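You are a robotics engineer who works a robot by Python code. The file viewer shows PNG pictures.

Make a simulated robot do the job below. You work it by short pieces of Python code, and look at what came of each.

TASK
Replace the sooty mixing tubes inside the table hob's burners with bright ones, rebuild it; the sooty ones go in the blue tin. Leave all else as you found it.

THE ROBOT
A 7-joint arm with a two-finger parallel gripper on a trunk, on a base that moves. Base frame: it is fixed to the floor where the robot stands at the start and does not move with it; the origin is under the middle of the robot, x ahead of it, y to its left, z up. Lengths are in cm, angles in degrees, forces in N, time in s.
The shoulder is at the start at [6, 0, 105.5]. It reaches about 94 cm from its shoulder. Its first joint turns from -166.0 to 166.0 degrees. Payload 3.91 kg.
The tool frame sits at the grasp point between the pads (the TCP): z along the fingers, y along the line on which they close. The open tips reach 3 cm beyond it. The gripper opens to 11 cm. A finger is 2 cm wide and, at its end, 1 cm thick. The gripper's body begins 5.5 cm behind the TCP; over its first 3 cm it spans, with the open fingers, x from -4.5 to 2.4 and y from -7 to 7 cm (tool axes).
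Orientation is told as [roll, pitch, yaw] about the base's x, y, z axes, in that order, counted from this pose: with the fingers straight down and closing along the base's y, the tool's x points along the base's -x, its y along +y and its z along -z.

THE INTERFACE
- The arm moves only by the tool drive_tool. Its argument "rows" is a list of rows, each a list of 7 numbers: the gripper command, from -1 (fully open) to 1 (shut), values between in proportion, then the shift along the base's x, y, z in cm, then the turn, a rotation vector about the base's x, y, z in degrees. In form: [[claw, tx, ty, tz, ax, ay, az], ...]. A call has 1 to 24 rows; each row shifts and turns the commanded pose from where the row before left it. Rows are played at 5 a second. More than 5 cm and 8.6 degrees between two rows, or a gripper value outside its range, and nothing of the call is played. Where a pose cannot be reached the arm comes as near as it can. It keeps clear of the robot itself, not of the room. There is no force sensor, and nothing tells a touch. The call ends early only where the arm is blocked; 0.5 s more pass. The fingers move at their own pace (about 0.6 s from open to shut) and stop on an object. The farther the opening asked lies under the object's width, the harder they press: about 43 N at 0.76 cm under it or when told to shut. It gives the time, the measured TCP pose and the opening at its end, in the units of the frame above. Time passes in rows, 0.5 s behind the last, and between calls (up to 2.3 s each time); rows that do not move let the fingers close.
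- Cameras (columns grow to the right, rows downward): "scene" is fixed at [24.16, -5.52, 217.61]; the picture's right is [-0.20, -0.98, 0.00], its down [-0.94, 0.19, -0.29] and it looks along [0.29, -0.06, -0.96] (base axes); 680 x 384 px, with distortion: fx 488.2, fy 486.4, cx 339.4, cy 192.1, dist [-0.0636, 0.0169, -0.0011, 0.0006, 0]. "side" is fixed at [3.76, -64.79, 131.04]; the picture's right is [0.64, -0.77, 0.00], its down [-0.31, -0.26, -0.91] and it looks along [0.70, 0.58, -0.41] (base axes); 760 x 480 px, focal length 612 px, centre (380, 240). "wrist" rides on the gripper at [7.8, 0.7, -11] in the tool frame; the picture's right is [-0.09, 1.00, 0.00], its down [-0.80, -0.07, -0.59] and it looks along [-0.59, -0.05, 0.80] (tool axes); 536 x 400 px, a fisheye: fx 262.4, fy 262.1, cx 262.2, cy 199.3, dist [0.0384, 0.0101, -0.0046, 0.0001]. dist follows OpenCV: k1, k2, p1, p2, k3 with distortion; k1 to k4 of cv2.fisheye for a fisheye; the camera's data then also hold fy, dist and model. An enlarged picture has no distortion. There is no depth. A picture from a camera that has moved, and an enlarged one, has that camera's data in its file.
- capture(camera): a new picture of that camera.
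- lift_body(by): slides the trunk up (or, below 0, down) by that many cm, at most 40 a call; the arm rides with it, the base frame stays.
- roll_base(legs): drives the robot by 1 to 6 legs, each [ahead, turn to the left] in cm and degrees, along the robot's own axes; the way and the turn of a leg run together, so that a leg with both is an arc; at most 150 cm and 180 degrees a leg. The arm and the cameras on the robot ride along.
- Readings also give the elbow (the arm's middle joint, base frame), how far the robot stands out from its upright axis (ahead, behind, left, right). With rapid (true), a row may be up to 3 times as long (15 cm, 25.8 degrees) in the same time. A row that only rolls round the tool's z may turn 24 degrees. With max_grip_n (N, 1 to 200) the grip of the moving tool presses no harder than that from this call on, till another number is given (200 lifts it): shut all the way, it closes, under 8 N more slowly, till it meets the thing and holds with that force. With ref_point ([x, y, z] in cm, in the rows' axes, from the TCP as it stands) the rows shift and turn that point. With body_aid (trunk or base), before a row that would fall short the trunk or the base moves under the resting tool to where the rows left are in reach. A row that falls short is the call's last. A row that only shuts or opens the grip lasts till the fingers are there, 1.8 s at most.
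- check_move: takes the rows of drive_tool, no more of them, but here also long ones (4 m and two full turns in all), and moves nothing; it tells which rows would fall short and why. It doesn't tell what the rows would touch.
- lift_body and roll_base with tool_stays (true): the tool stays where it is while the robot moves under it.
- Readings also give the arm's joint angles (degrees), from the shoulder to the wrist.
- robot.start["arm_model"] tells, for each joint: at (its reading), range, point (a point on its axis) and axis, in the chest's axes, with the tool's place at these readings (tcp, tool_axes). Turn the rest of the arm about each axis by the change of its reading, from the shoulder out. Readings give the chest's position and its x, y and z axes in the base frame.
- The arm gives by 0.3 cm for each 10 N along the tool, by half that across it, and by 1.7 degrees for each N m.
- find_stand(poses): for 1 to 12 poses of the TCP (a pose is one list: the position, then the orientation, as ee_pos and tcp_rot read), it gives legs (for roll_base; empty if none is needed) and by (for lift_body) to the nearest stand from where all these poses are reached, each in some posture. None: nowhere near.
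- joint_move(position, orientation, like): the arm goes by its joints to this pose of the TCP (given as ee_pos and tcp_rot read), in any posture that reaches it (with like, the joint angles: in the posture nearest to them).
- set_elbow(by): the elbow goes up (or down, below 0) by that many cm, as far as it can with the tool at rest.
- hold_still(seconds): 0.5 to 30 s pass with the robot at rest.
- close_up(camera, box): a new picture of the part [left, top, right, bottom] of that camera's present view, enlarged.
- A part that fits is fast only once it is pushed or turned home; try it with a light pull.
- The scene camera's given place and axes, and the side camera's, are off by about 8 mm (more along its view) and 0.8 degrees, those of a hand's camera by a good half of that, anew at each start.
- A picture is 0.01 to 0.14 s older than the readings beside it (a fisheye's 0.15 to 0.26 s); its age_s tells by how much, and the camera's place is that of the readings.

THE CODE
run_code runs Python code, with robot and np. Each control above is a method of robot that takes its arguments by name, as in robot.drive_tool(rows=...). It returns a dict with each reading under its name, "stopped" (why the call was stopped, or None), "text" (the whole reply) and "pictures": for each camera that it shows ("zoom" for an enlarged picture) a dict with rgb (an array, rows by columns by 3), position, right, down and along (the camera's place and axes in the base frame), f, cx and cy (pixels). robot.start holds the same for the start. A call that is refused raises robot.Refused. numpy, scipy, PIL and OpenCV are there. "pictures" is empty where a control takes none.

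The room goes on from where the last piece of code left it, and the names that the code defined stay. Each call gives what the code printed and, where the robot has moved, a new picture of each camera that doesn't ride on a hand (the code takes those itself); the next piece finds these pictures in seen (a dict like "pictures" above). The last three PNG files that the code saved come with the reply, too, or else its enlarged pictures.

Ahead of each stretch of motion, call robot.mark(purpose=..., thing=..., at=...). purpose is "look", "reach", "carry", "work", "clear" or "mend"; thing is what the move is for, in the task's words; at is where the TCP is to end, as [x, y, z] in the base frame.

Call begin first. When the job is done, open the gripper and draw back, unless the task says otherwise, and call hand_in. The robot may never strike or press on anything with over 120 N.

Request:
begin()

```text
The code runs in /workdir/runs/start0.
t: 0.0
ee_pos: [35.38, -16.35, 106.62]
tcp_rot: [0.0, 0.0, 0.0]
grip_width: 10.98
joint angles: [20.7, -2.1, -8.2, 125.8, -0.3, 56.2, -28.6]
elbow: [8.03, -1.56, 143.83]
trunk travel left (down, up): [-50.0, 11.0]
robot x, y, heading: [-0.48, -0.2, -0.2]
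stands out: [41.1, 25.0, 25.8, 25.8]
chest position: [0.03, 0.01, 105.37]
chest axes: [[1.0, 0.0, 0.0], [0.0, 1.0, 0.0], [0.0, 0.0, 1.0]]
at 0 s; pictures: scene, side
```

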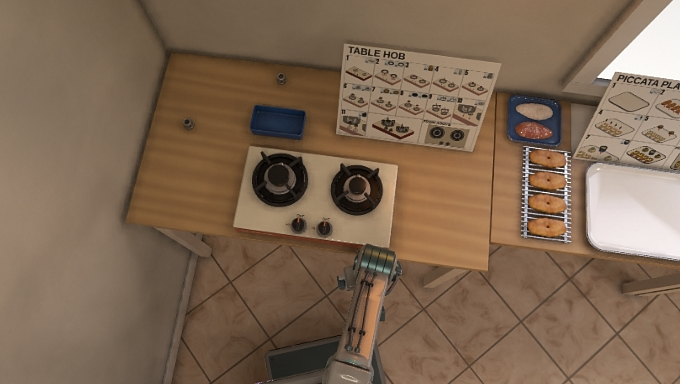

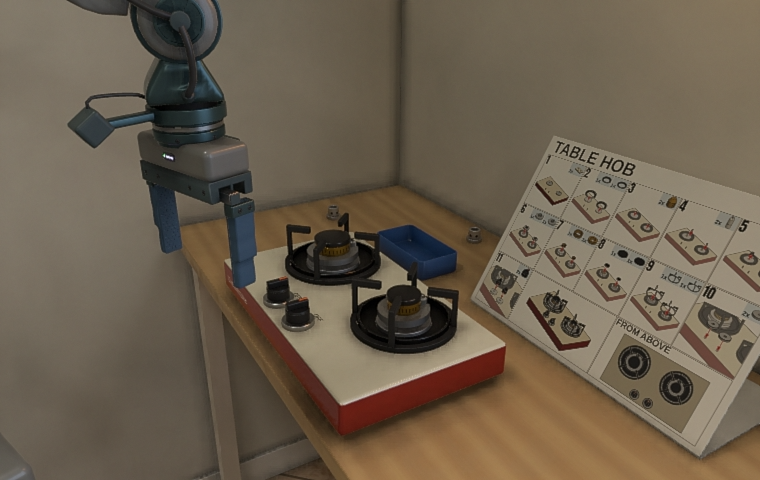

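```python
from PIL import Image
import os
print(os.getcwd())
print({k:(v if k not in ('pictures','text') else None) for k,v in robot.start.items()})
def zoom(cam,box,name):
    r=robot.close_up(camera=cam,box=box)
    p=r['pictures']['zoom']
    Image.fromarray(p['rgb']).save(name)
    print(name,p['rgb'].shape,{k:v for k,v in p.items() if k!='rgb'})
    return p
z1=zoom('side',[465,125,760,470],'a1.png')
z2=zoom('scene',[330,35,505,160],'a2.png')
z3=zoom('side',[265,190,485,370],'a3.png')
```

```text
/workdir/runs/start0
{'stopped': None, 'text': None, 't': 0.0, 'ee_pos': [35.38, -16.35, 106.62], 'tcp_rot': [0.0, 0.0, 0.0], 'grip_width': 10.98, 'joint angles': [20.7, -2.1, -8.2, 125.8, -0.3, 56.2, -28.6], 'elbow': [8.03, -1.56, 143.83], 'trunk travel left (down, up)': [-50.0, 11.0], 'robot x, y, heading': [-0.48, -0.2, -0.2], 'stands out': [41.1, 25.0, 25.8, 25.8], 'chest position': [0.03, 0.01, 105.37], 'chest axes': [[1.0, 0.0, 0.0], [0.0, 1.0, 0.0], [0.0, 0.0, 1.0]], 'pictures': None, 'arm_model': {'at': [20.69, -2.05, -8.15, 125.8, -0.35, 56.24, -28.64], 'range': [[-164.0, 164.0], [-84.0, 118.0], [-147.0, 147.0], [2.0, 147.0], [-164.0, 164.0], [-115.0, 115.0], [-172.0, 172.0]], 'point': [[6.0, 0.0, -15.99], [6.0, 0.0, 0.01], [5.62, 0.14, 11.4], [8.03, -1.35, 38.12], [18.04, -6.84, 35.03], [35.4, -16.32, 21.8], [35.4, -16.32, 14.8]], 'axis': [[0.0, 0.0, -1.0], [0.3532, 0.9355, 0.0], [-0.0335, 0.0126, 0.9994], [0.4822, 0.876, 0.0051], [0.7296, -0.3984, -0.5559], [0.4793, 0.8777, 0.0001], [-0.0001, 0.0001, -1.0]], 'slides': [False, False, False, False, False, False, False], 'tcp': [35.4, -16.31, 1.3], 'tool_axes': [[-1.0, 0.0, 0.0001], [0.0, 1.0, 0.0001], [-0.0001, 0.0001, -1.0]]}}
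a1.png (480, 760, 3) {'position': array([  3.76, -64.79, 131.04]), 'right': array([ 0.6374, -0.7705,  0.    ]), 'down': array([-0.3141, -0.2598, -0.9132]), 'along': array([ 0.7036,  0.582 , -0.4076]), 'f': 851.7, 'cx': 231.3, 'cy': 160.0, 'age_s': 0.111}
a2.png (385, 680, 3) {'position': array([ 24.16,  -5.52, 217.61]), 'right': array([-0.2012, -0.9795,  0.    ]), 'down': array([-0.937 ,  0.1925, -0.2916]), 'along': array([ 0.2856, -0.0587, -0.9566]), 'f': 1476.4, 'cx': 100.8, 'cy': 482.3, 'age_s': 0.067}
a3.png (480, 760, 3) {'position': array([  3.76, -64.79, 131.04]), 'right': array([ 0.6374, -0.7705,  0.    ]), 'down': array([-0.3141, -0.2598, -0.9132]), 'along': array([ 0.7036,  0.582 , -0.4076]), 'f': 1632.4, 'cx': 393.3, 'cy': 133.3, 'age_s': 0.111}
at 0 s; pictures: a1.png, a2.png, a3.png
```

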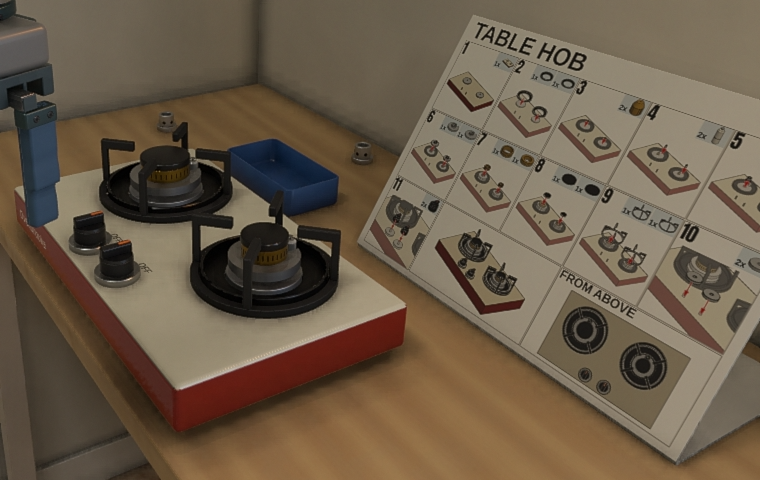

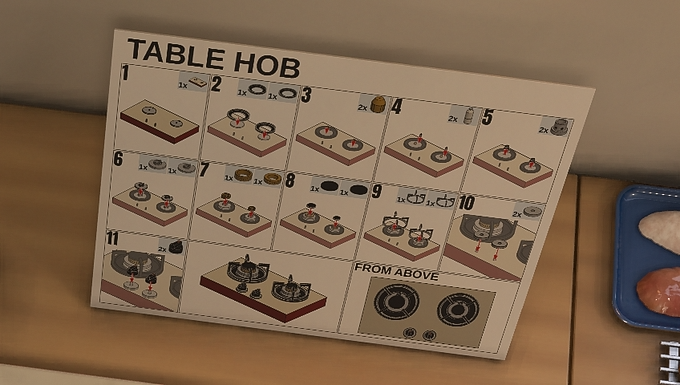

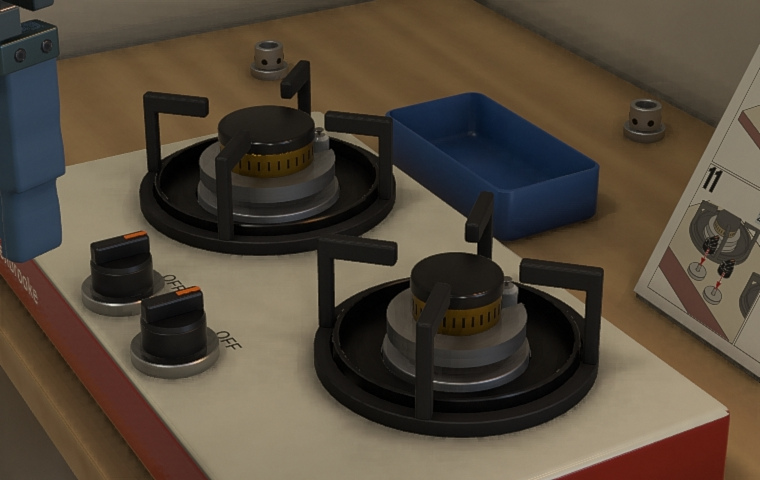

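```python
z=zoom('scene',[395,58,495,115],'a1.png')
z=zoom('scene',[338,75,438,132],'a2.png')
z=zoom('side',[640,185,760,290],'a3.png')
```

```text
a1.png (385, 680, 3) {'position': array([ 24.16,  -5.52, 217.61]), 'right': array([-0.2012, -0.9795,  0.    ]), 'down': array([-0.937 ,  0.1925, -0.2916]), 'along': array([ 0.2856, -0.0587, -0.9566]), 'f': 3217.2, 'cx': -361.2, 'cy': 895.4, 'age_s': 0.067}
a2.png (385, 680, 3) {'position': array([ 24.16,  -5.52, 217.61]), 'right': array([-0.2012, -0.9795,  0.    ]), 'down': array([-0.937 ,  0.1925, -0.2916]), 'along': array([ 0.2856, -0.0587, -0.9566]), 'f': 3254.9, 'cx': 14.3, 'cy': 787.2, 'age_s': 0.067}
a3.png (480, 760, 3) {'position': array([  3.76, -64.79, 131.04]), 'right': array([ 0.6374, -0.7705,  0.    ]), 'down': array([-0.3141, -0.2598, -0.9132]), 'along': array([ 0.7036,  0.582 , -0.4076]), 'f': 2798.5, 'cx': -977.1, 'cy': 251.4, 'age_s': 0.111}
at 0 s; pictures: a1.png, a2.png, a3.png
```

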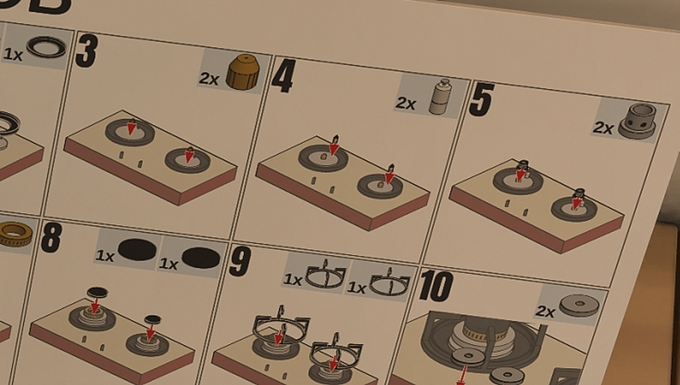

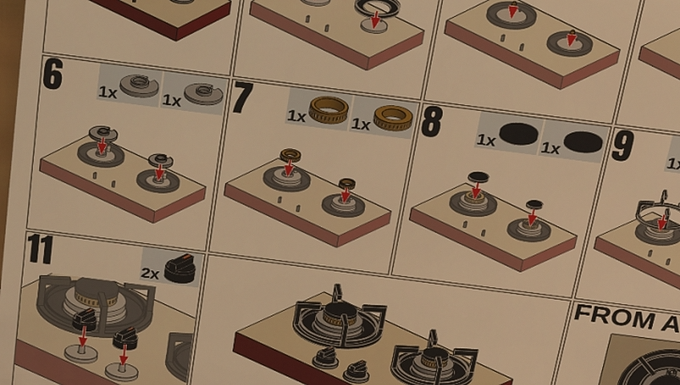

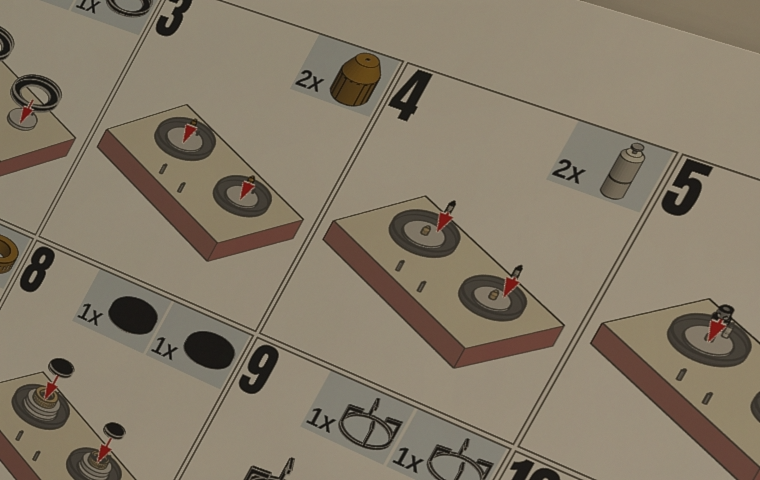

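```python
z=zoom('side',[500,195,630,285],'a1.png')
z=zoom('side',[570,235,700,325],'a2.png')
z=zoom('side',[600,315,730,425],'a3.png')
```

```text
a1.png (480, 760, 3) {'position': array([  3.76, -64.79, 131.04]), 'right': array([ 0.6374, -0.7705,  0.    ]), 'down': array([-0.3141, -0.2598, -0.9132]), 'along': array([ 0.7036,  0.582 , -0.4076]), 'f': 3264.9, 'cx': -606.7, 'cy': 240.0, 'age_s': 0.111}
a2.png (480, 760, 3) {'position': array([  3.76, -64.79, 131.04]), 'right': array([ 0.6374, -0.7705,  0.    ]), 'down': array([-0.3141, -0.2598, -0.9132]), 'along': array([ 0.7036,  0.582 , -0.4076]), 'f': 3264.9, 'cx': -980.0, 'cy': 26.7, 'age_s': 0.111}
a3.png (480, 760, 3) {'position': array([  3.76, -64.79, 131.04]), 'right': array([ 0.6374, -0.7705,  0.    ]), 'down': array([-0.3141, -0.2598, -0.9132]), 'along': array([ 0.7036,  0.582 , -0.4076]), 'f': 2671.3, 'cx': -863.6, 'cy': -327.3, 'age_s': 0.111}
at 0 s; pictures: a1.png, a2.png, a3.png
```

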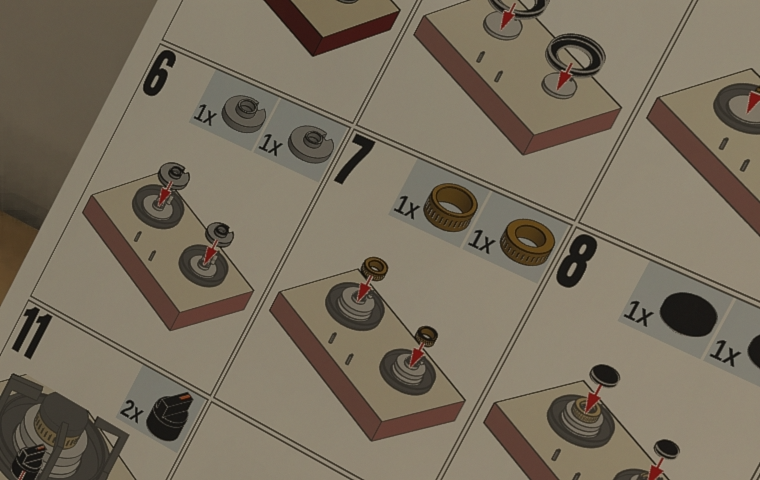

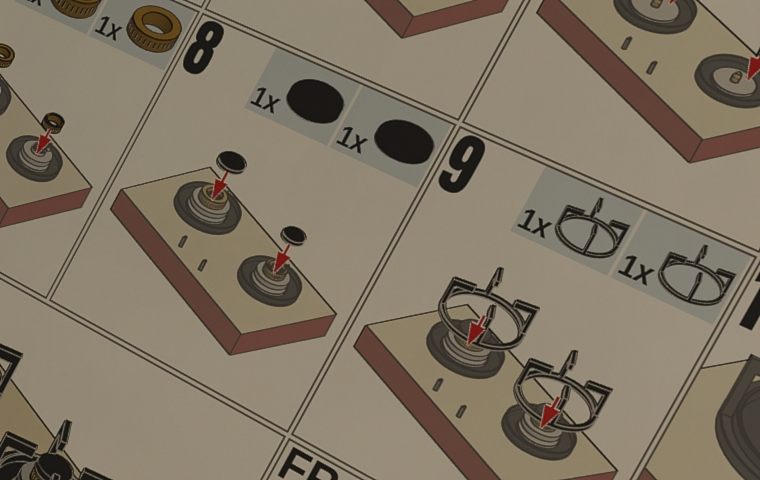

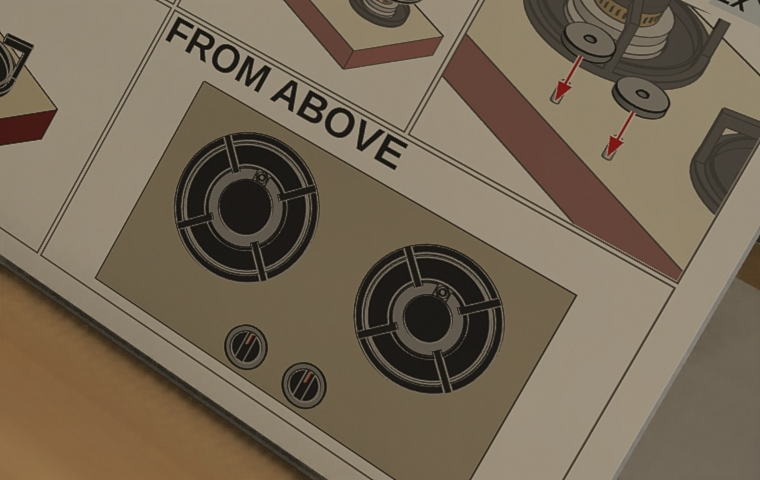

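```python
zs1=zoom('scene',[225,140,335,215],'a1.png')
zs2=zoom('scene',[305,150,415,225],'a2.png')
zs3=zoom('scene',[160,55,320,150],'a3.png')
```

```text
a1.png (385, 680, 3) {'position': array([ 24.16,  -5.52, 217.61]), 'right': array([-0.2012, -0.9795,  0.    ]), 'down': array([-0.937 ,  0.1925, -0.2916]), 'along': array([ 0.2856, -0.0587, -0.9566]), 'f': 2484.8, 'cx': 643.4, 'cy': 267.1, 'age_s': 0.067}
a2.png (385, 680, 3) {'position': array([ 24.16,  -5.52, 217.61]), 'right': array([-0.2012, -0.9795,  0.    ]), 'down': array([-0.937 ,  0.1925, -0.2916]), 'along': array([ 0.2856, -0.0587, -0.9566]), 'f': 2493.1, 'cx': 234.5, 'cy': 215.8, 'age_s': 0.067}
a3.png (385, 680, 3) {'position': array([ 24.16,  -5.52, 217.61]), 'right': array([-0.2012, -0.9795,  0.    ]), 'down': array([-0.937 ,  0.1925, -0.2916]), 'along': array([ 0.2856, -0.0587, -0.9566]), 'f': 1937.7, 'cx': 739.2, 'cy': 552.6, 'age_s': 0.067}
at 0 s; pictures: a1.png, a2.png, a3.png
```

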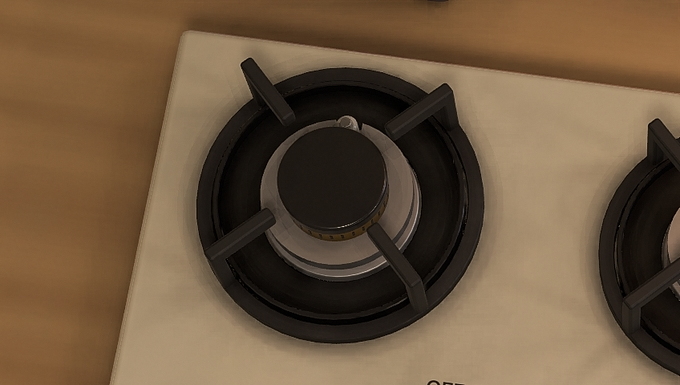

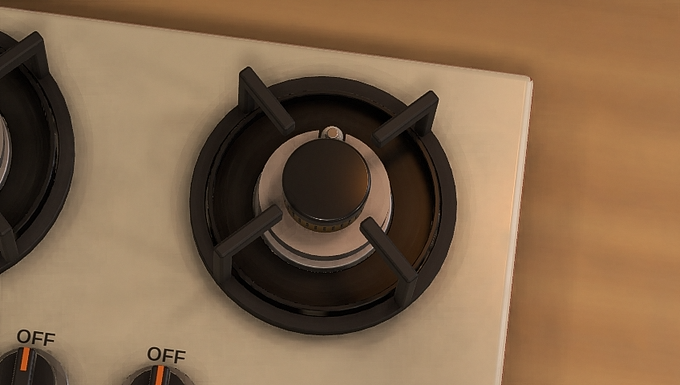

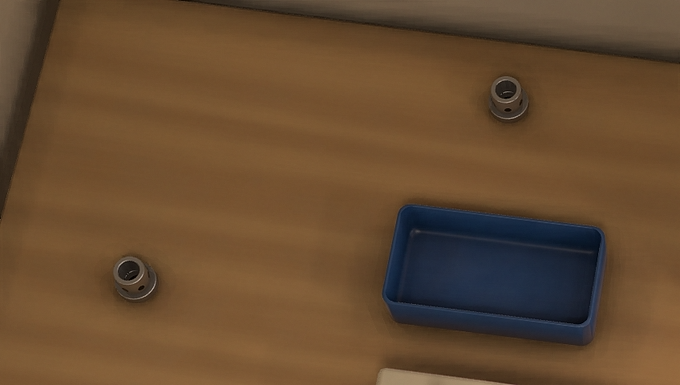

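```python
zd1=zoom('side',[275,205,395,290],'a1.png')
zd2=zoom('side',[340,260,470,360],'a2.png')
zd3=zoom('side',[445,215,505,255],'a3.png')
print({k:v for k,v in robot.start['pictures']['scene'].items() if k!='rgb'})
```

```text
a1.png (480, 760, 3) {'position': array([  3.76, -64.79, 131.04]), 'right': array([ 0.6374, -0.7705,  0.    ]), 'down': array([-0.3141, -0.2598, -0.9132]), 'along': array([ 0.7036,  0.582 , -0.4076]), 'f': 3456.9, 'cx': 634.1, 'cy': 197.6, 'age_s': 0.111}
a2.png (480, 760, 3) {'position': array([  3.76, -64.79, 131.04]), 'right': array([ 0.6374, -0.7705,  0.    ]), 'down': array([-0.3141, -0.2598, -0.9132]), 'along': array([ 0.7036,  0.582 , -0.4076]), 'f': 2938.4, 'cx': 260.0, 'cy': -96.0, 'age_s': 0.111}
a3.png (480, 760, 3) {'position': array([  3.76, -64.79, 131.04]), 'right': array([ 0.6374, -0.7705,  0.    ]), 'down': array([-0.3141, -0.2598, -0.9132]), 'along': array([ 0.7036,  0.582 , -0.4076]), 'f': 7345.9, 'cx': -760.0, 'cy': 300.0, 'age_s': 0.111}
{'position': array([ 24.16,  -5.52, 217.61]), 'right': array([-0.2012, -0.9795,  0.    ]), 'down': array([-0.937 ,  0.1925, -0.2916]), 'along': array([ 0.2856, -0.0587, -0.9566]), 'f': 488.2, 'cx': 339.4, 'cy': 192.1, 'fy': 486.4, 'dist': array([-0.0636,  0.0169, -0.0011,  0.0006,  0.    ]), 'model': 'radial', 'age_s': 0.067}
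at 0 s; pictures: a1.png, a2.png, a3.png
```

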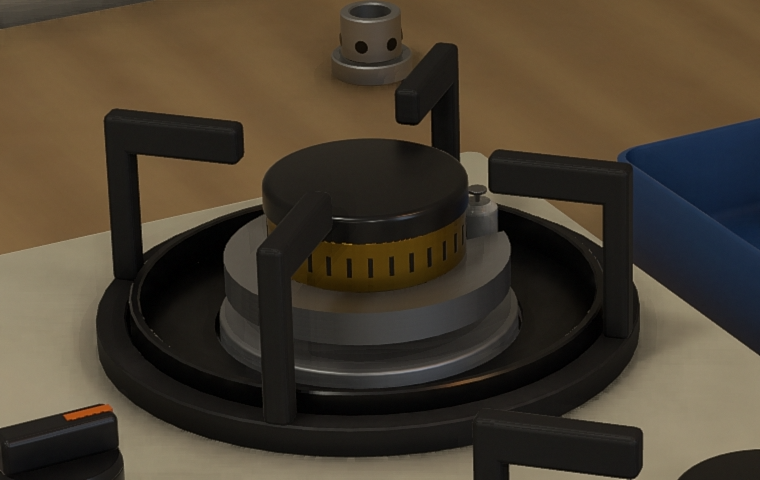

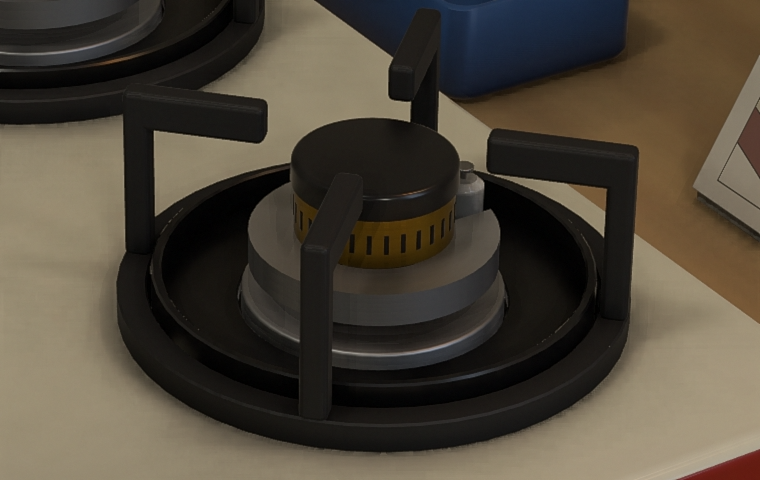

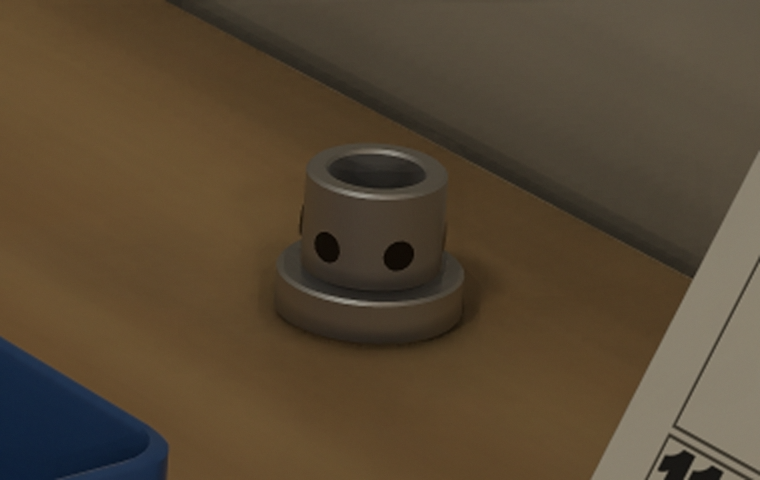

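```python
import cv2
from scipy.spatial.transform import Rotation as Rot
from scipy.optimize import least_squares
np.set_printoptions(precision=2,suppress=True,linewidth=160)
def camR(p): 
    M=np.array([p['right'],p['down'],p['along']],float).T
    U,S,Vt=np.linalg.svd(M); return U@Vt
def norm_pts(p,uv):
    uv=np.atleast_2d(np.array(uv,float))
    K=np.array([[p['f'],0,p['cx']],[0,p.get('fy',p['f']),p['cy']],[0,0,1.]])
    if 'dist' in p and p['dist'] is not None:
        if p.get('model')=='radial':
            return cv2.undistortPoints(uv[:,None],K,np.array(p['dist'],float))[:,0]
        return cv2.fisheye.undistortPoints(uv[:,None],K,np.array(p['dist'],float))[:,0]
    return (uv-[K[0,2],K[1,2]])/[K[0,0],K[1,1]]
def ray(p,uv):
    n=norm_pts(p,uv)[0]; d=camR(p)@np.array([n[0],n[1],1]); return np.array(p['position'],float),d/np.linalg.norm(d)
def proj(p,X):
    X=np.atleast_2d(np.array(X,float)); c=(X-p['position'])@camR(p)
    K=np.array([[p['f'],0,p['cx']],[0,p.get('fy',p['f']),p['cy']],[0,0,1.]])
    if 'dist' in p and p['dist'] is not None:
        if p.get('model')=='radial':
            return cv2.projectPoints(c,np.zeros(3),np.zeros(3),K,np.array(p['dist'],float))[0][:,0]
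        return cv2.fisheye.projectPoints(c[:,None],np.zeros(3),np.zeros(3),K,np.array(p['dist'],float))[0][:,0]
    return c[:,:2]/c[:,2:]*[K[0,0],K[1,1]]+[K[0,2],K[1,2]]
def onz(p,uv,z):
    o,d=ray(p,uv); return o+d*(z-o[2])/d[2]
def tri(*obs):
    A=np.zeros((3,3));b=np.zeros(3);rs=[ray(p,uv) for p,uv in obs]
    for o,d in rs:
        P=np.eye(3)-np.outer(d,d);A+=P;b+=P@o
    X=np.linalg.solve(A,b)
    return X,[round(float(np.linalg.norm(np.cross(X-o,d))),2) for o,d in rs]
S0=robot.start['pictures']['scene'];D0=robot.start['pictures']['side']
pairs={
'capL':((zs1,(331,177)),(zd1,(365,178))),
'capR':((zs2,(326,179)),(zd2,(375,157))),
'L_arm_backleft_outer':((zs1,(247,61)),(zd1,(446,45))),
'L_arm_backright_outer':((zs1,(449,87)),(zd1,(629,166))),
'L_arm_frontleft_outer':((zs1,(208,252)),(zd1,(109,113))),
'L_arm_frontright_outer':((zs1,(415,288)),(zd1,(273,250))),
'R_arm_backleft_outer':((zs2,(244,69)),(zd2,(429,11))),
'R_arm_backright_outer':((zs2,(433,94)),(zd2,(636,149))),
'R_arm_frontleft_outer':((zs2,(217,252)),(zd2,(127,89))),
'R_arm_frontright_outer':((zs2,(411,279)),(zd2,(315,250))),
'ignL':((zs1,(346,122)),(zd1,(477,189))),
'ignR':((zs2,(332,132)),(zd2,(466,166))),
'tubeA':((zs3,(128,269)),(zd1,(370,10))),
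'tubeB':((zs3,(505,88)),(zd3,(376,170))),
'hobBR':((zs2,(531,78)),(D0,(505,345))),
'hobFL':((S0,(233.5,226)),(D0,(224,260))),
'tableBL':((S0,(171,53)),(D0,(399,186))),
'tableFL':((S0,(126,221)),(D0,(180,226))),
}
for k,v in pairs.items(): print(k,*tri(*v))
```

```text
capL [71.28  2.03 89.32] [0.41, 0.41]
capR [ 63.89 -18.95  89.07] [0.39, 0.39]
L_arm_backleft_outer [78.43  5.31 90.57] [0.47, 0.47]
L_arm_backright_outer [74.71 -5.3  90.56] [0.49, 0.49]
L_arm_frontleft_outer [67.82  9.18 90.67] [0.29, 0.29]
L_arm_frontright_outer [63.83 -1.47 90.61] [0.53, 0.53]
R_arm_backleft_outer [ 70.59 -15.83  90.3 ] [0.45, 0.45]
R_arm_backright_outer [ 67.16 -25.65  90.26] [0.52, 0.52]
R_arm_frontleft_outer [ 60.63 -12.22  90.41] [0.33, 0.33]
R_arm_frontright_outer [ 57.19 -22.05  90.18] [0.37, 0.37]
ignL [74.75  0.72 88.13] [0.45, 0.45]
ignR [ 66.89 -20.02  87.84] [0.45, 0.45]
tubeA [97.52 27.42 80.7 ] [0.6, 0.6]
tubeB [107.54  -3.95  80.29] [0.73, 0.73]
hobBR [ 69.25 -32.41  83.31] [0.45, 0.45]
hobFL [60.25 17.34 84.39] [0.13, 0.13]
tableBL [125.66  30.56  77.45] [0.87, 0.87]
tableFL [70.57 49.1  78.74] [1.17, 1.17]
at 0 s; pictures: none, as the robot has not moved
```

```python
th=np.radians(-19.5)
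U=np.array([np.cos(th),np.sin(th),0]);V=np.array([-np.sin(th),np.cos(th),0]);Z=np.array([0,0,1.])
def uv(X): X=np.array(X);return np.array([X@U,X@V,X[2]])
def xy(u,v,z): return u*U+v*V+z*Z
for k,px,z in [('tFL',(126,221),77.7),('tFR',(488,270),77.7),('tBL',(171,53),77.7),('tBR',(496,93),77.7),('sheetL',(336,134),77.7),('sheetR',(473,152),77.7),('hobFL',(233.5,226),83.7),('hobBL',(248,146),83.7),('hobBR',(398,165),83.7),('hobFR',(390,247),83.7),('legL',(207,254),0),('legR',(428,286),0),('wallL',(166,384),0),('wallL2',(196,255),0)]:
    X=onz(S0,px,z);print(k,X,uv(X))
for px in [(401,205),(605,229),(590,328),(383,297)]: print('tin',uv(onz(zs3,px,81.5)))
print(tri((zs3,(588,325)),(z3,(506,209))), tri((zs3,(603,232)),(z3,(598,166))))
zb=zoom('scene',[230,230,470,384],'a1.png')
zc=zoom('side',[0,0,400,320],'a2.png')
P=[list(xy(102.7,32.2,81.5))+[0,0,-19.5],list(xy(82.8,58.4,81.5))+[0,0,-19.5],list(xy(66.5,25.7,88))+[0,0,-19.5],list(xy(66.5,3.5,88))+[0,0,-19.5],list(xy(60,-25,82))+[0,0,-19.5],list(xy(60,58,82))+[0,0,-19.5]]
r=robot.find_stand(poses=[[float(a) for a in p] for p in P]);print(r['text'])
```

```text
tFL [69.85 50.02 77.7 ] [49.14 70.47 77.7 ]
tFR [ 34.28 -51.23  77.7 ] [ 49.42 -36.85  77.7 ]
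tBL [124.73  31.02  77.7 ] [107.22  70.88  77.7 ]
tBR [ 88.58 -70.25  77.7 ] [106.95 -36.66  77.7 ]
sheetL [ 84.72 -16.88  77.7 ] [85.5  12.37 77.7 ]
sheetR [ 70.35 -57.12  77.7 ] [ 85.38 -30.36  77.7 ]
hobFL [60.32 17.52 83.7 ] [51.01 36.65 83.7 ]
hobBL [83.61  9.9  83.7 ] [75.51 37.24 83.7 ]
hobBR [ 68.83 -32.16  83.7 ] [75.62 -7.34 83.7 ]
hobFR [ 45.65 -24.28  83.7 ] [51.13 -7.65 83.7 ]
legL [72.43 45.57  0.  ] [53.06 67.13  0.  ]
legR [ 38.58 -48.46   0.  ] [ 52.54 -32.8    0.  ]
wallL [20.41 70.15 -0.  ] [-4.17 72.94 -0.  ]
wallL2 [72.95 50.55  0.  ] [51.9 72.   0. ]
tin [90.07 38.45 81.5 ]
tin [90.21 22.43 81.5 ]
tin [81.86 22.26 81.5 ]
tin [82.22 38.36 81.5 ]
(array([85.68, -6.54, 80.45]), [0.43, 0.43]) (array([92.58, -9.22, 81.94]), [0.63, 0.63])
a1.png (385, 680, 3) {'position': array([ 24.16,  -5.52, 217.61]), 'right': array([-0.2 , -0.98,  0.  ]), 'down': array([-0.94,  0.19, -0.29]), 'along': array([ 0.29, -0.06, -0.96]), 'f': 1193.1, 'cx': 313.7, 'cy': -93.1, 'age_s': 0.067}
a2.png (480, 760, 3) {'position': array([  3.76, -64.79, 131.04]), 'right': array([ 0.64, -0.77,  0.  ]), 'down': array([-0.31, -0.26, -0.91]), 'along': array([ 0.7 ,  0.58, -0.41]), 'f': 918.2, 'cx': 570.0, 'cy': 360.0, 'age_s': 0.111}
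legs: [[45.0, 0.0]]
by: -20.0
at 0 s; pictures: scene, side, a1.png, a2.png
```

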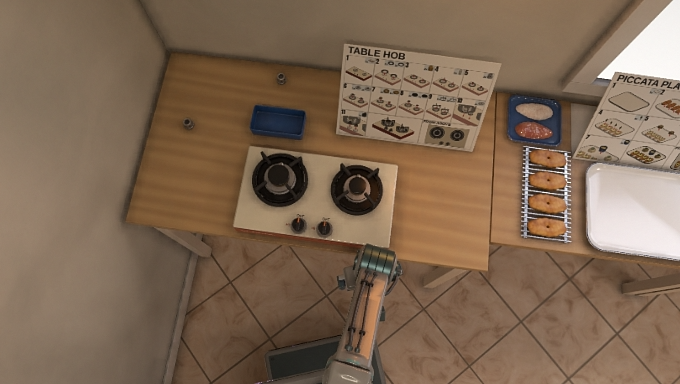

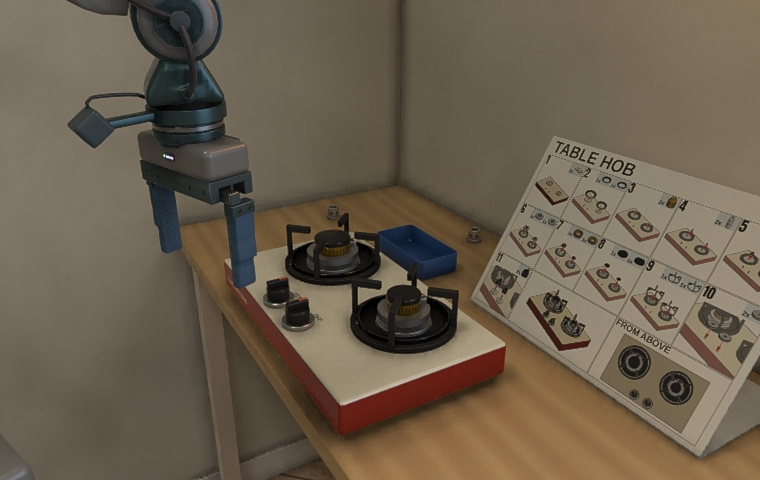

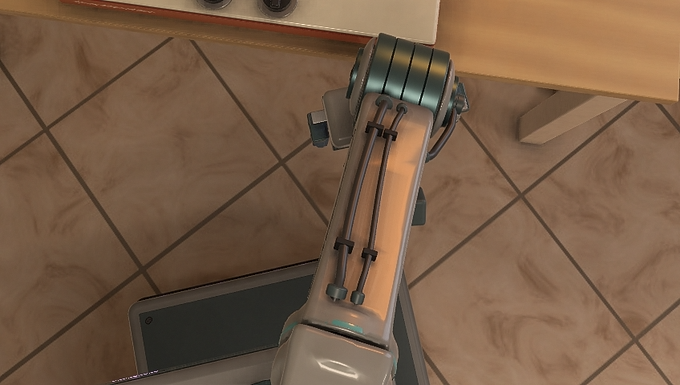

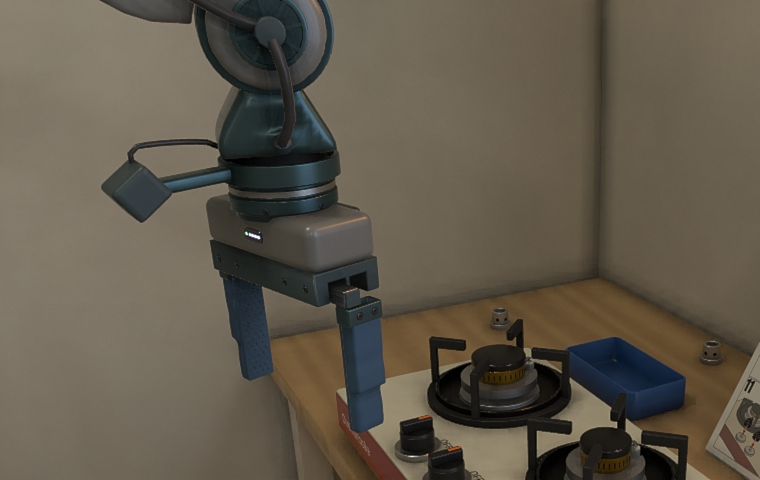

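```python
for z in (20,30,40): print(z,onz(zb,(130,303),z),onz(zb,(400,247),z))
for z in (80,85,89): print(z,onz(zb,(110,381),z),onz(zb,(280,346),z),onz(D0,(8,440),z),onz(D0,(33,470),z))
zb2=zoom('scene',[255,330,395,384],'a1.png')
zc2=zoom('side',[0,380,160,480],'a2.png')
zg=zoom('side',[120,130,300,300],'a3.png')
```

```text
20 [25.2  23.75 20.  ] [ 24.91 -19.71  20.  ]
30 [25.14 22.27 30.  ] [ 24.87 -18.99  30.  ]
40 [25.09 20.79 40.  ] [ 24.84 -18.28  40.  ]
80 [17.44 18.22 80.  ] [17.23 -0.37 80.  ] [19.21  5.01 80.  ] [19.01 -2.16 80.  ]
85 [17.68 17.36 85.  ] [17.49 -0.56 85.  ] [17.7  -1.83 85.  ] [17.52 -8.29 85.  ]
89 [17.88 16.67 89.  ] [17.69 -0.71 89.  ] [16.49 -7.3  89.  ] [ 16.32 -13.2   89.  ]
a1.png (385, 680, 3) {'position': array([ 24.16,  -5.52, 217.61]), 'right': array([-0.2 , -0.98,  0.  ]), 'down': array([-0.94,  0.19, -0.29]), 'along': array([ 0.29, -0.06, -0.96]), 'f': 2342.6, 'cx': 410.1, 'cy': -587.2, 'age_s': 0.067}
a2.png (480, 760, 3) {'position': array([  3.76, -64.79, 131.04]), 'right': array([ 0.64, -0.77,  0.  ]), 'down': array([-0.31, -0.26, -0.91]), 'along': array([ 0.7 ,  0.58, -0.41]), 'f': 2907.8, 'cx': 1805.0, 'cy': -660.0, 'age_s': 0.111}
a3.png (480, 760, 3) {'position': array([  3.76, -64.79, 131.04]), 'right': array([ 0.64, -0.77,  0.  ]), 'down': array([-0.31, -0.26, -0.91]), 'along': array([ 0.7 ,  0.58, -0.41]), 'f': 1728.5, 'cx': 860.0, 'cy': 310.6, 'age_s': 0.111}
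at 0 s; pictures: a1.png, a2.png, a3.png
```

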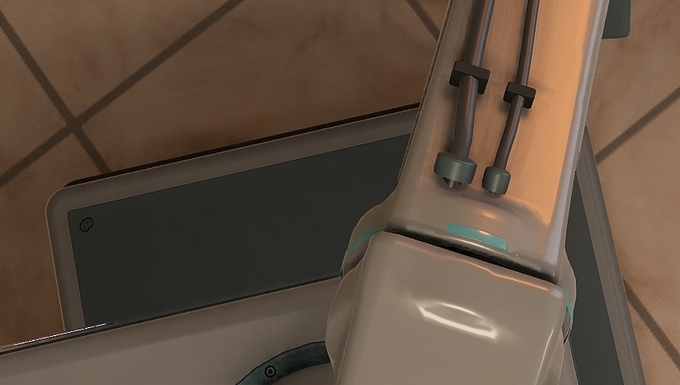

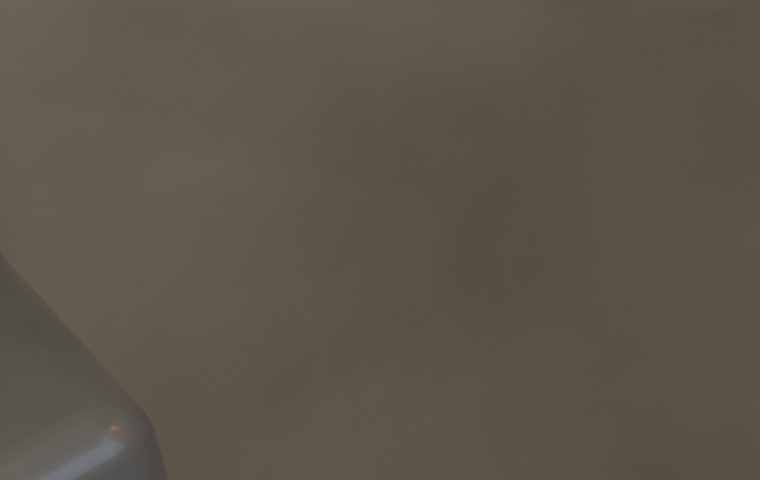

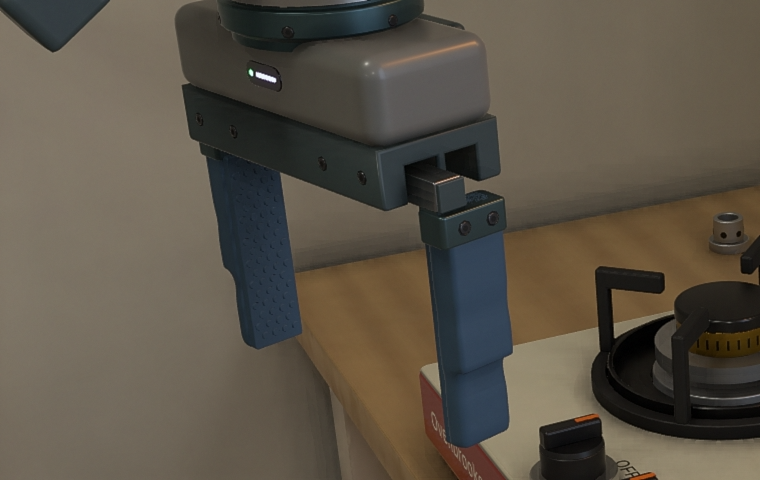

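```python
r=robot.capture(camera='wrist');print(r['text'])
W0=r['pictures']['wrist'];print({k:v for k,v in W0.items() if k!='rgb'})
Image.fromarray(W0['rgb']).resize((1072,800),Image.LANCZOS).save('a1.png')
print(list(r.keys()))
```

```text
taken
{'position': array([ 27.62, -15.7 , 117.91]), 'right': array([ 0.09,  1.  , -0.  ]), 'down': array([ 0.8 , -0.07,  0.59]), 'along': array([ 0.59, -0.05, -0.8 ]), 'f': 262.4, 'cx': 262.2, 'cy': 199.3, 'fy': 262.1, 'dist': array([ 0.04,  0.01, -0.  ,  0.  ]), 'model': 'fisheye', 'age_s': 0.161}
['stopped', 'text', 'taken', 'pictures']
at 0 s; pictures: a1.png
```

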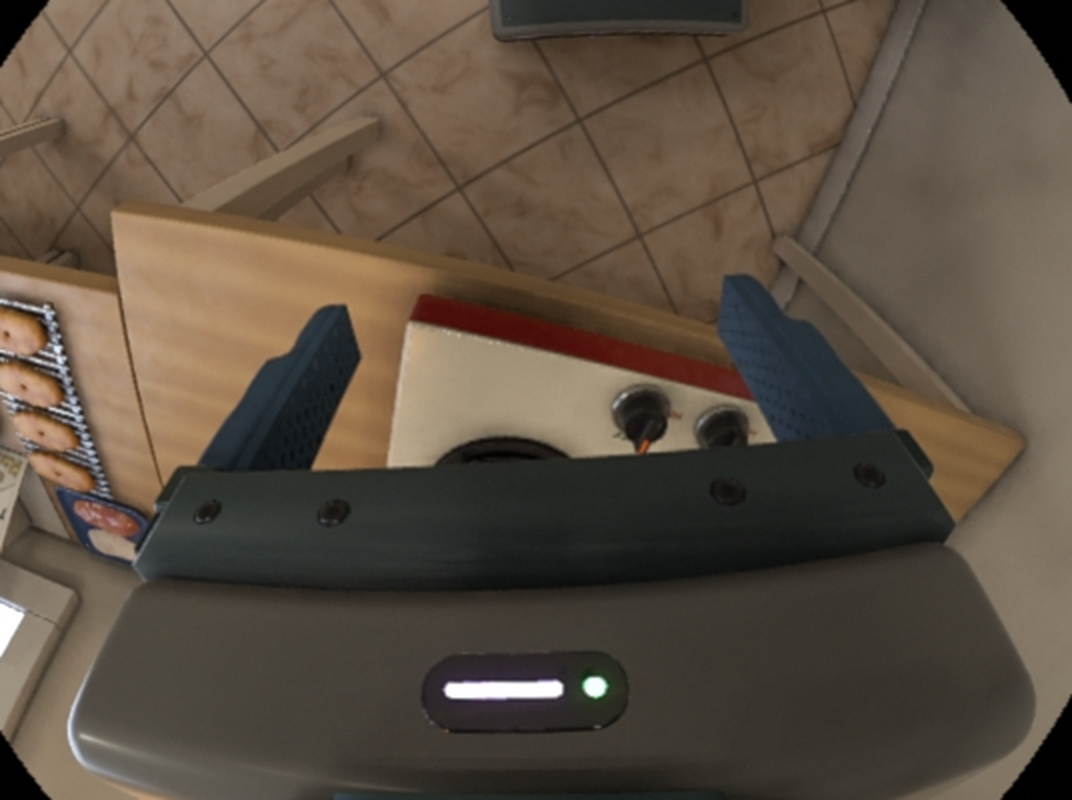

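```python
def endpose(legs):
    x=y=h=0
    for s,t in legs:
        t=np.radians(t)
        c=s if abs(t)<1e-6 else 2*s/t*np.sin(t/2)
        x+=c*np.cos(h+t/2);y+=c*np.sin(h+t/2);h+=t
    return np.array([x,y,np.degrees(h)])
tg=xy(23.5,13,0)
s=least_squares(lambda p:endpose([[p[0],p[1]],[p[0],-19.5-p[1]]])[:2]-tg[:2],[14,30]).x
legs=[[float(s[0]),float(s[1])],[float(s[0]),float(-19.5-s[1])]];print(legs,tg)
robot.mark(purpose='reach',thing='right pan support of the table hob',at=[float(a) for a in xy(58.9,-3.3,106.6)])
r=robot.roll_base(legs=legs);print(r['text'])
W1=robot.capture(camera='wrist')['pictures']['wrist']
Image.fromarray(W1['rgb']).resize((1072,800),Image.LANCZOS).save('a1.png')
R1=r
```

```text
[[13.74746900707049, 28.558581287267835], [13.74746900707049, -48.058581287267835]] [26.49  4.41  0.  ]
t: 4.1
ee_pos: [54.09, -23.59, 106.65]
tcp_rot: [-0.1, 0.0, -20.7]
grip_width: 10.98
joint angles: [20.7, -2.0, -8.2, 125.8, -0.3, 56.2, -28.6]
elbow: [33.54, -0.15, 143.48]
trunk travel left (down, up): [-50.0, 11.0]
robot x, y, heading: [26.27, 4.16, -20.7]
stands out: [41.1, 25.9, 25.8, 25.8]
chest position: [26.62, 4.27, 105.52]
chest axes: [[0.9352, -0.3541, 0.0002], [0.3541, 0.9352, 0.0], [-0.0001, 0.0001, 1.0]]
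at 4 s; pictures: scene, side, a1.png
```

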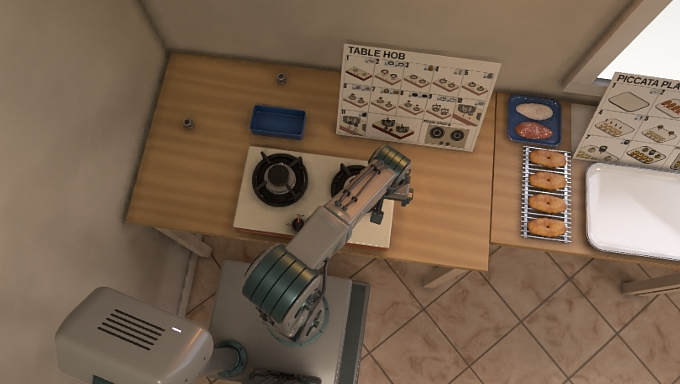

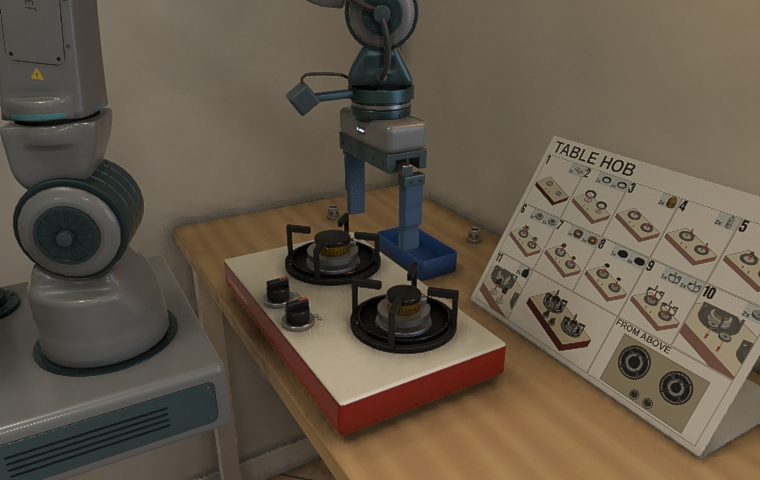

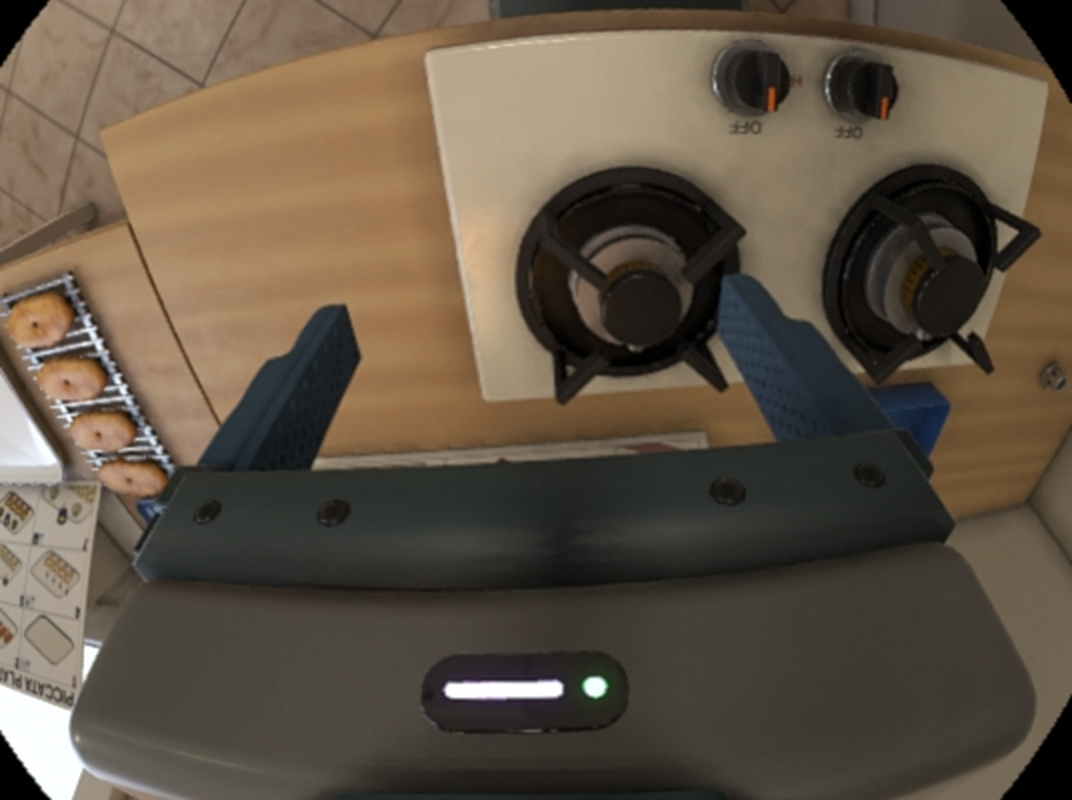

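```python
np.set_printoptions(precision=3,suppress=True,linewidth=160)
def zoom(cam,box,name=None,up=1):
    p=robot.close_up(camera=cam,box=[int(b) for b in box])['pictures']['zoom']
    if name:
        im=Image.fromarray(p['rgb'])
        if up!=1: im=im.resize((int(im.width*up),int(im.height*up)),Image.LANCZOS)
        im.save(name)
    return p
w1a=zoom('wrist',[245,70,390,210],'a1.png',2)
w1b=zoom('wrist',[400,70,536,205],'a2.png',2)
w1c=zoom('wrist',[345,10,465,80],'a3.png',2)
for p in (w1a,w1b,w1c,W1): print(p['rgb'].shape,{k:v for k,v in p.items() if k!='rgb'})
```

```text
(536, 536, 3) {'position': array([ 46.97, -20.13, 117.83]), 'right': array([0.435, 0.9  , 0.001]), 'down': array([ 0.723, -0.35 ,  0.595]), 'along': array([ 0.536, -0.259, -0.804]), 'f': 838.7, 'cx': 59.1, 'cy': 490.6, 'age_s': 0.156}
(536, 536, 3) {'position': array([ 46.97, -20.13, 117.83]), 'right': array([0.435, 0.9  , 0.001]), 'down': array([ 0.723, -0.35 ,  0.595]), 'along': array([ 0.536, -0.259, -0.804]), 'f': 451.3, 'cx': -258.5, 'cy': 448.3, 'age_s': 0.156}
(536, 536, 3) {'position': array([ 46.97, -20.13, 117.83]), 'right': array([0.435, 0.9  , 0.001]), 'down': array([ 0.723, -0.35 ,  0.595]), 'along': array([ 0.536, -0.259, -0.804]), 'f': 652.3, 'cx': -226.8, 'cy': 787.4, 'age_s': 0.156}
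(400, 536, 3) {'position': array([ 46.97, -20.13, 117.83]), 'right': array([0.435, 0.9  , 0.001]), 'down': array([ 0.723, -0.35 ,  0.595]), 'along': array([ 0.536, -0.259, -0.804]), 'f': 262.4, 'cx': 262.2, 'cy': 199.3, 'fy': 262.1, 'dist': array([ 0.038,  0.01 , -0.005,  0.   ]), 'model': 'fisheye', 'age_s': 0.156}
at 4 s; pictures: a1.png, a2.png, a3.png
```

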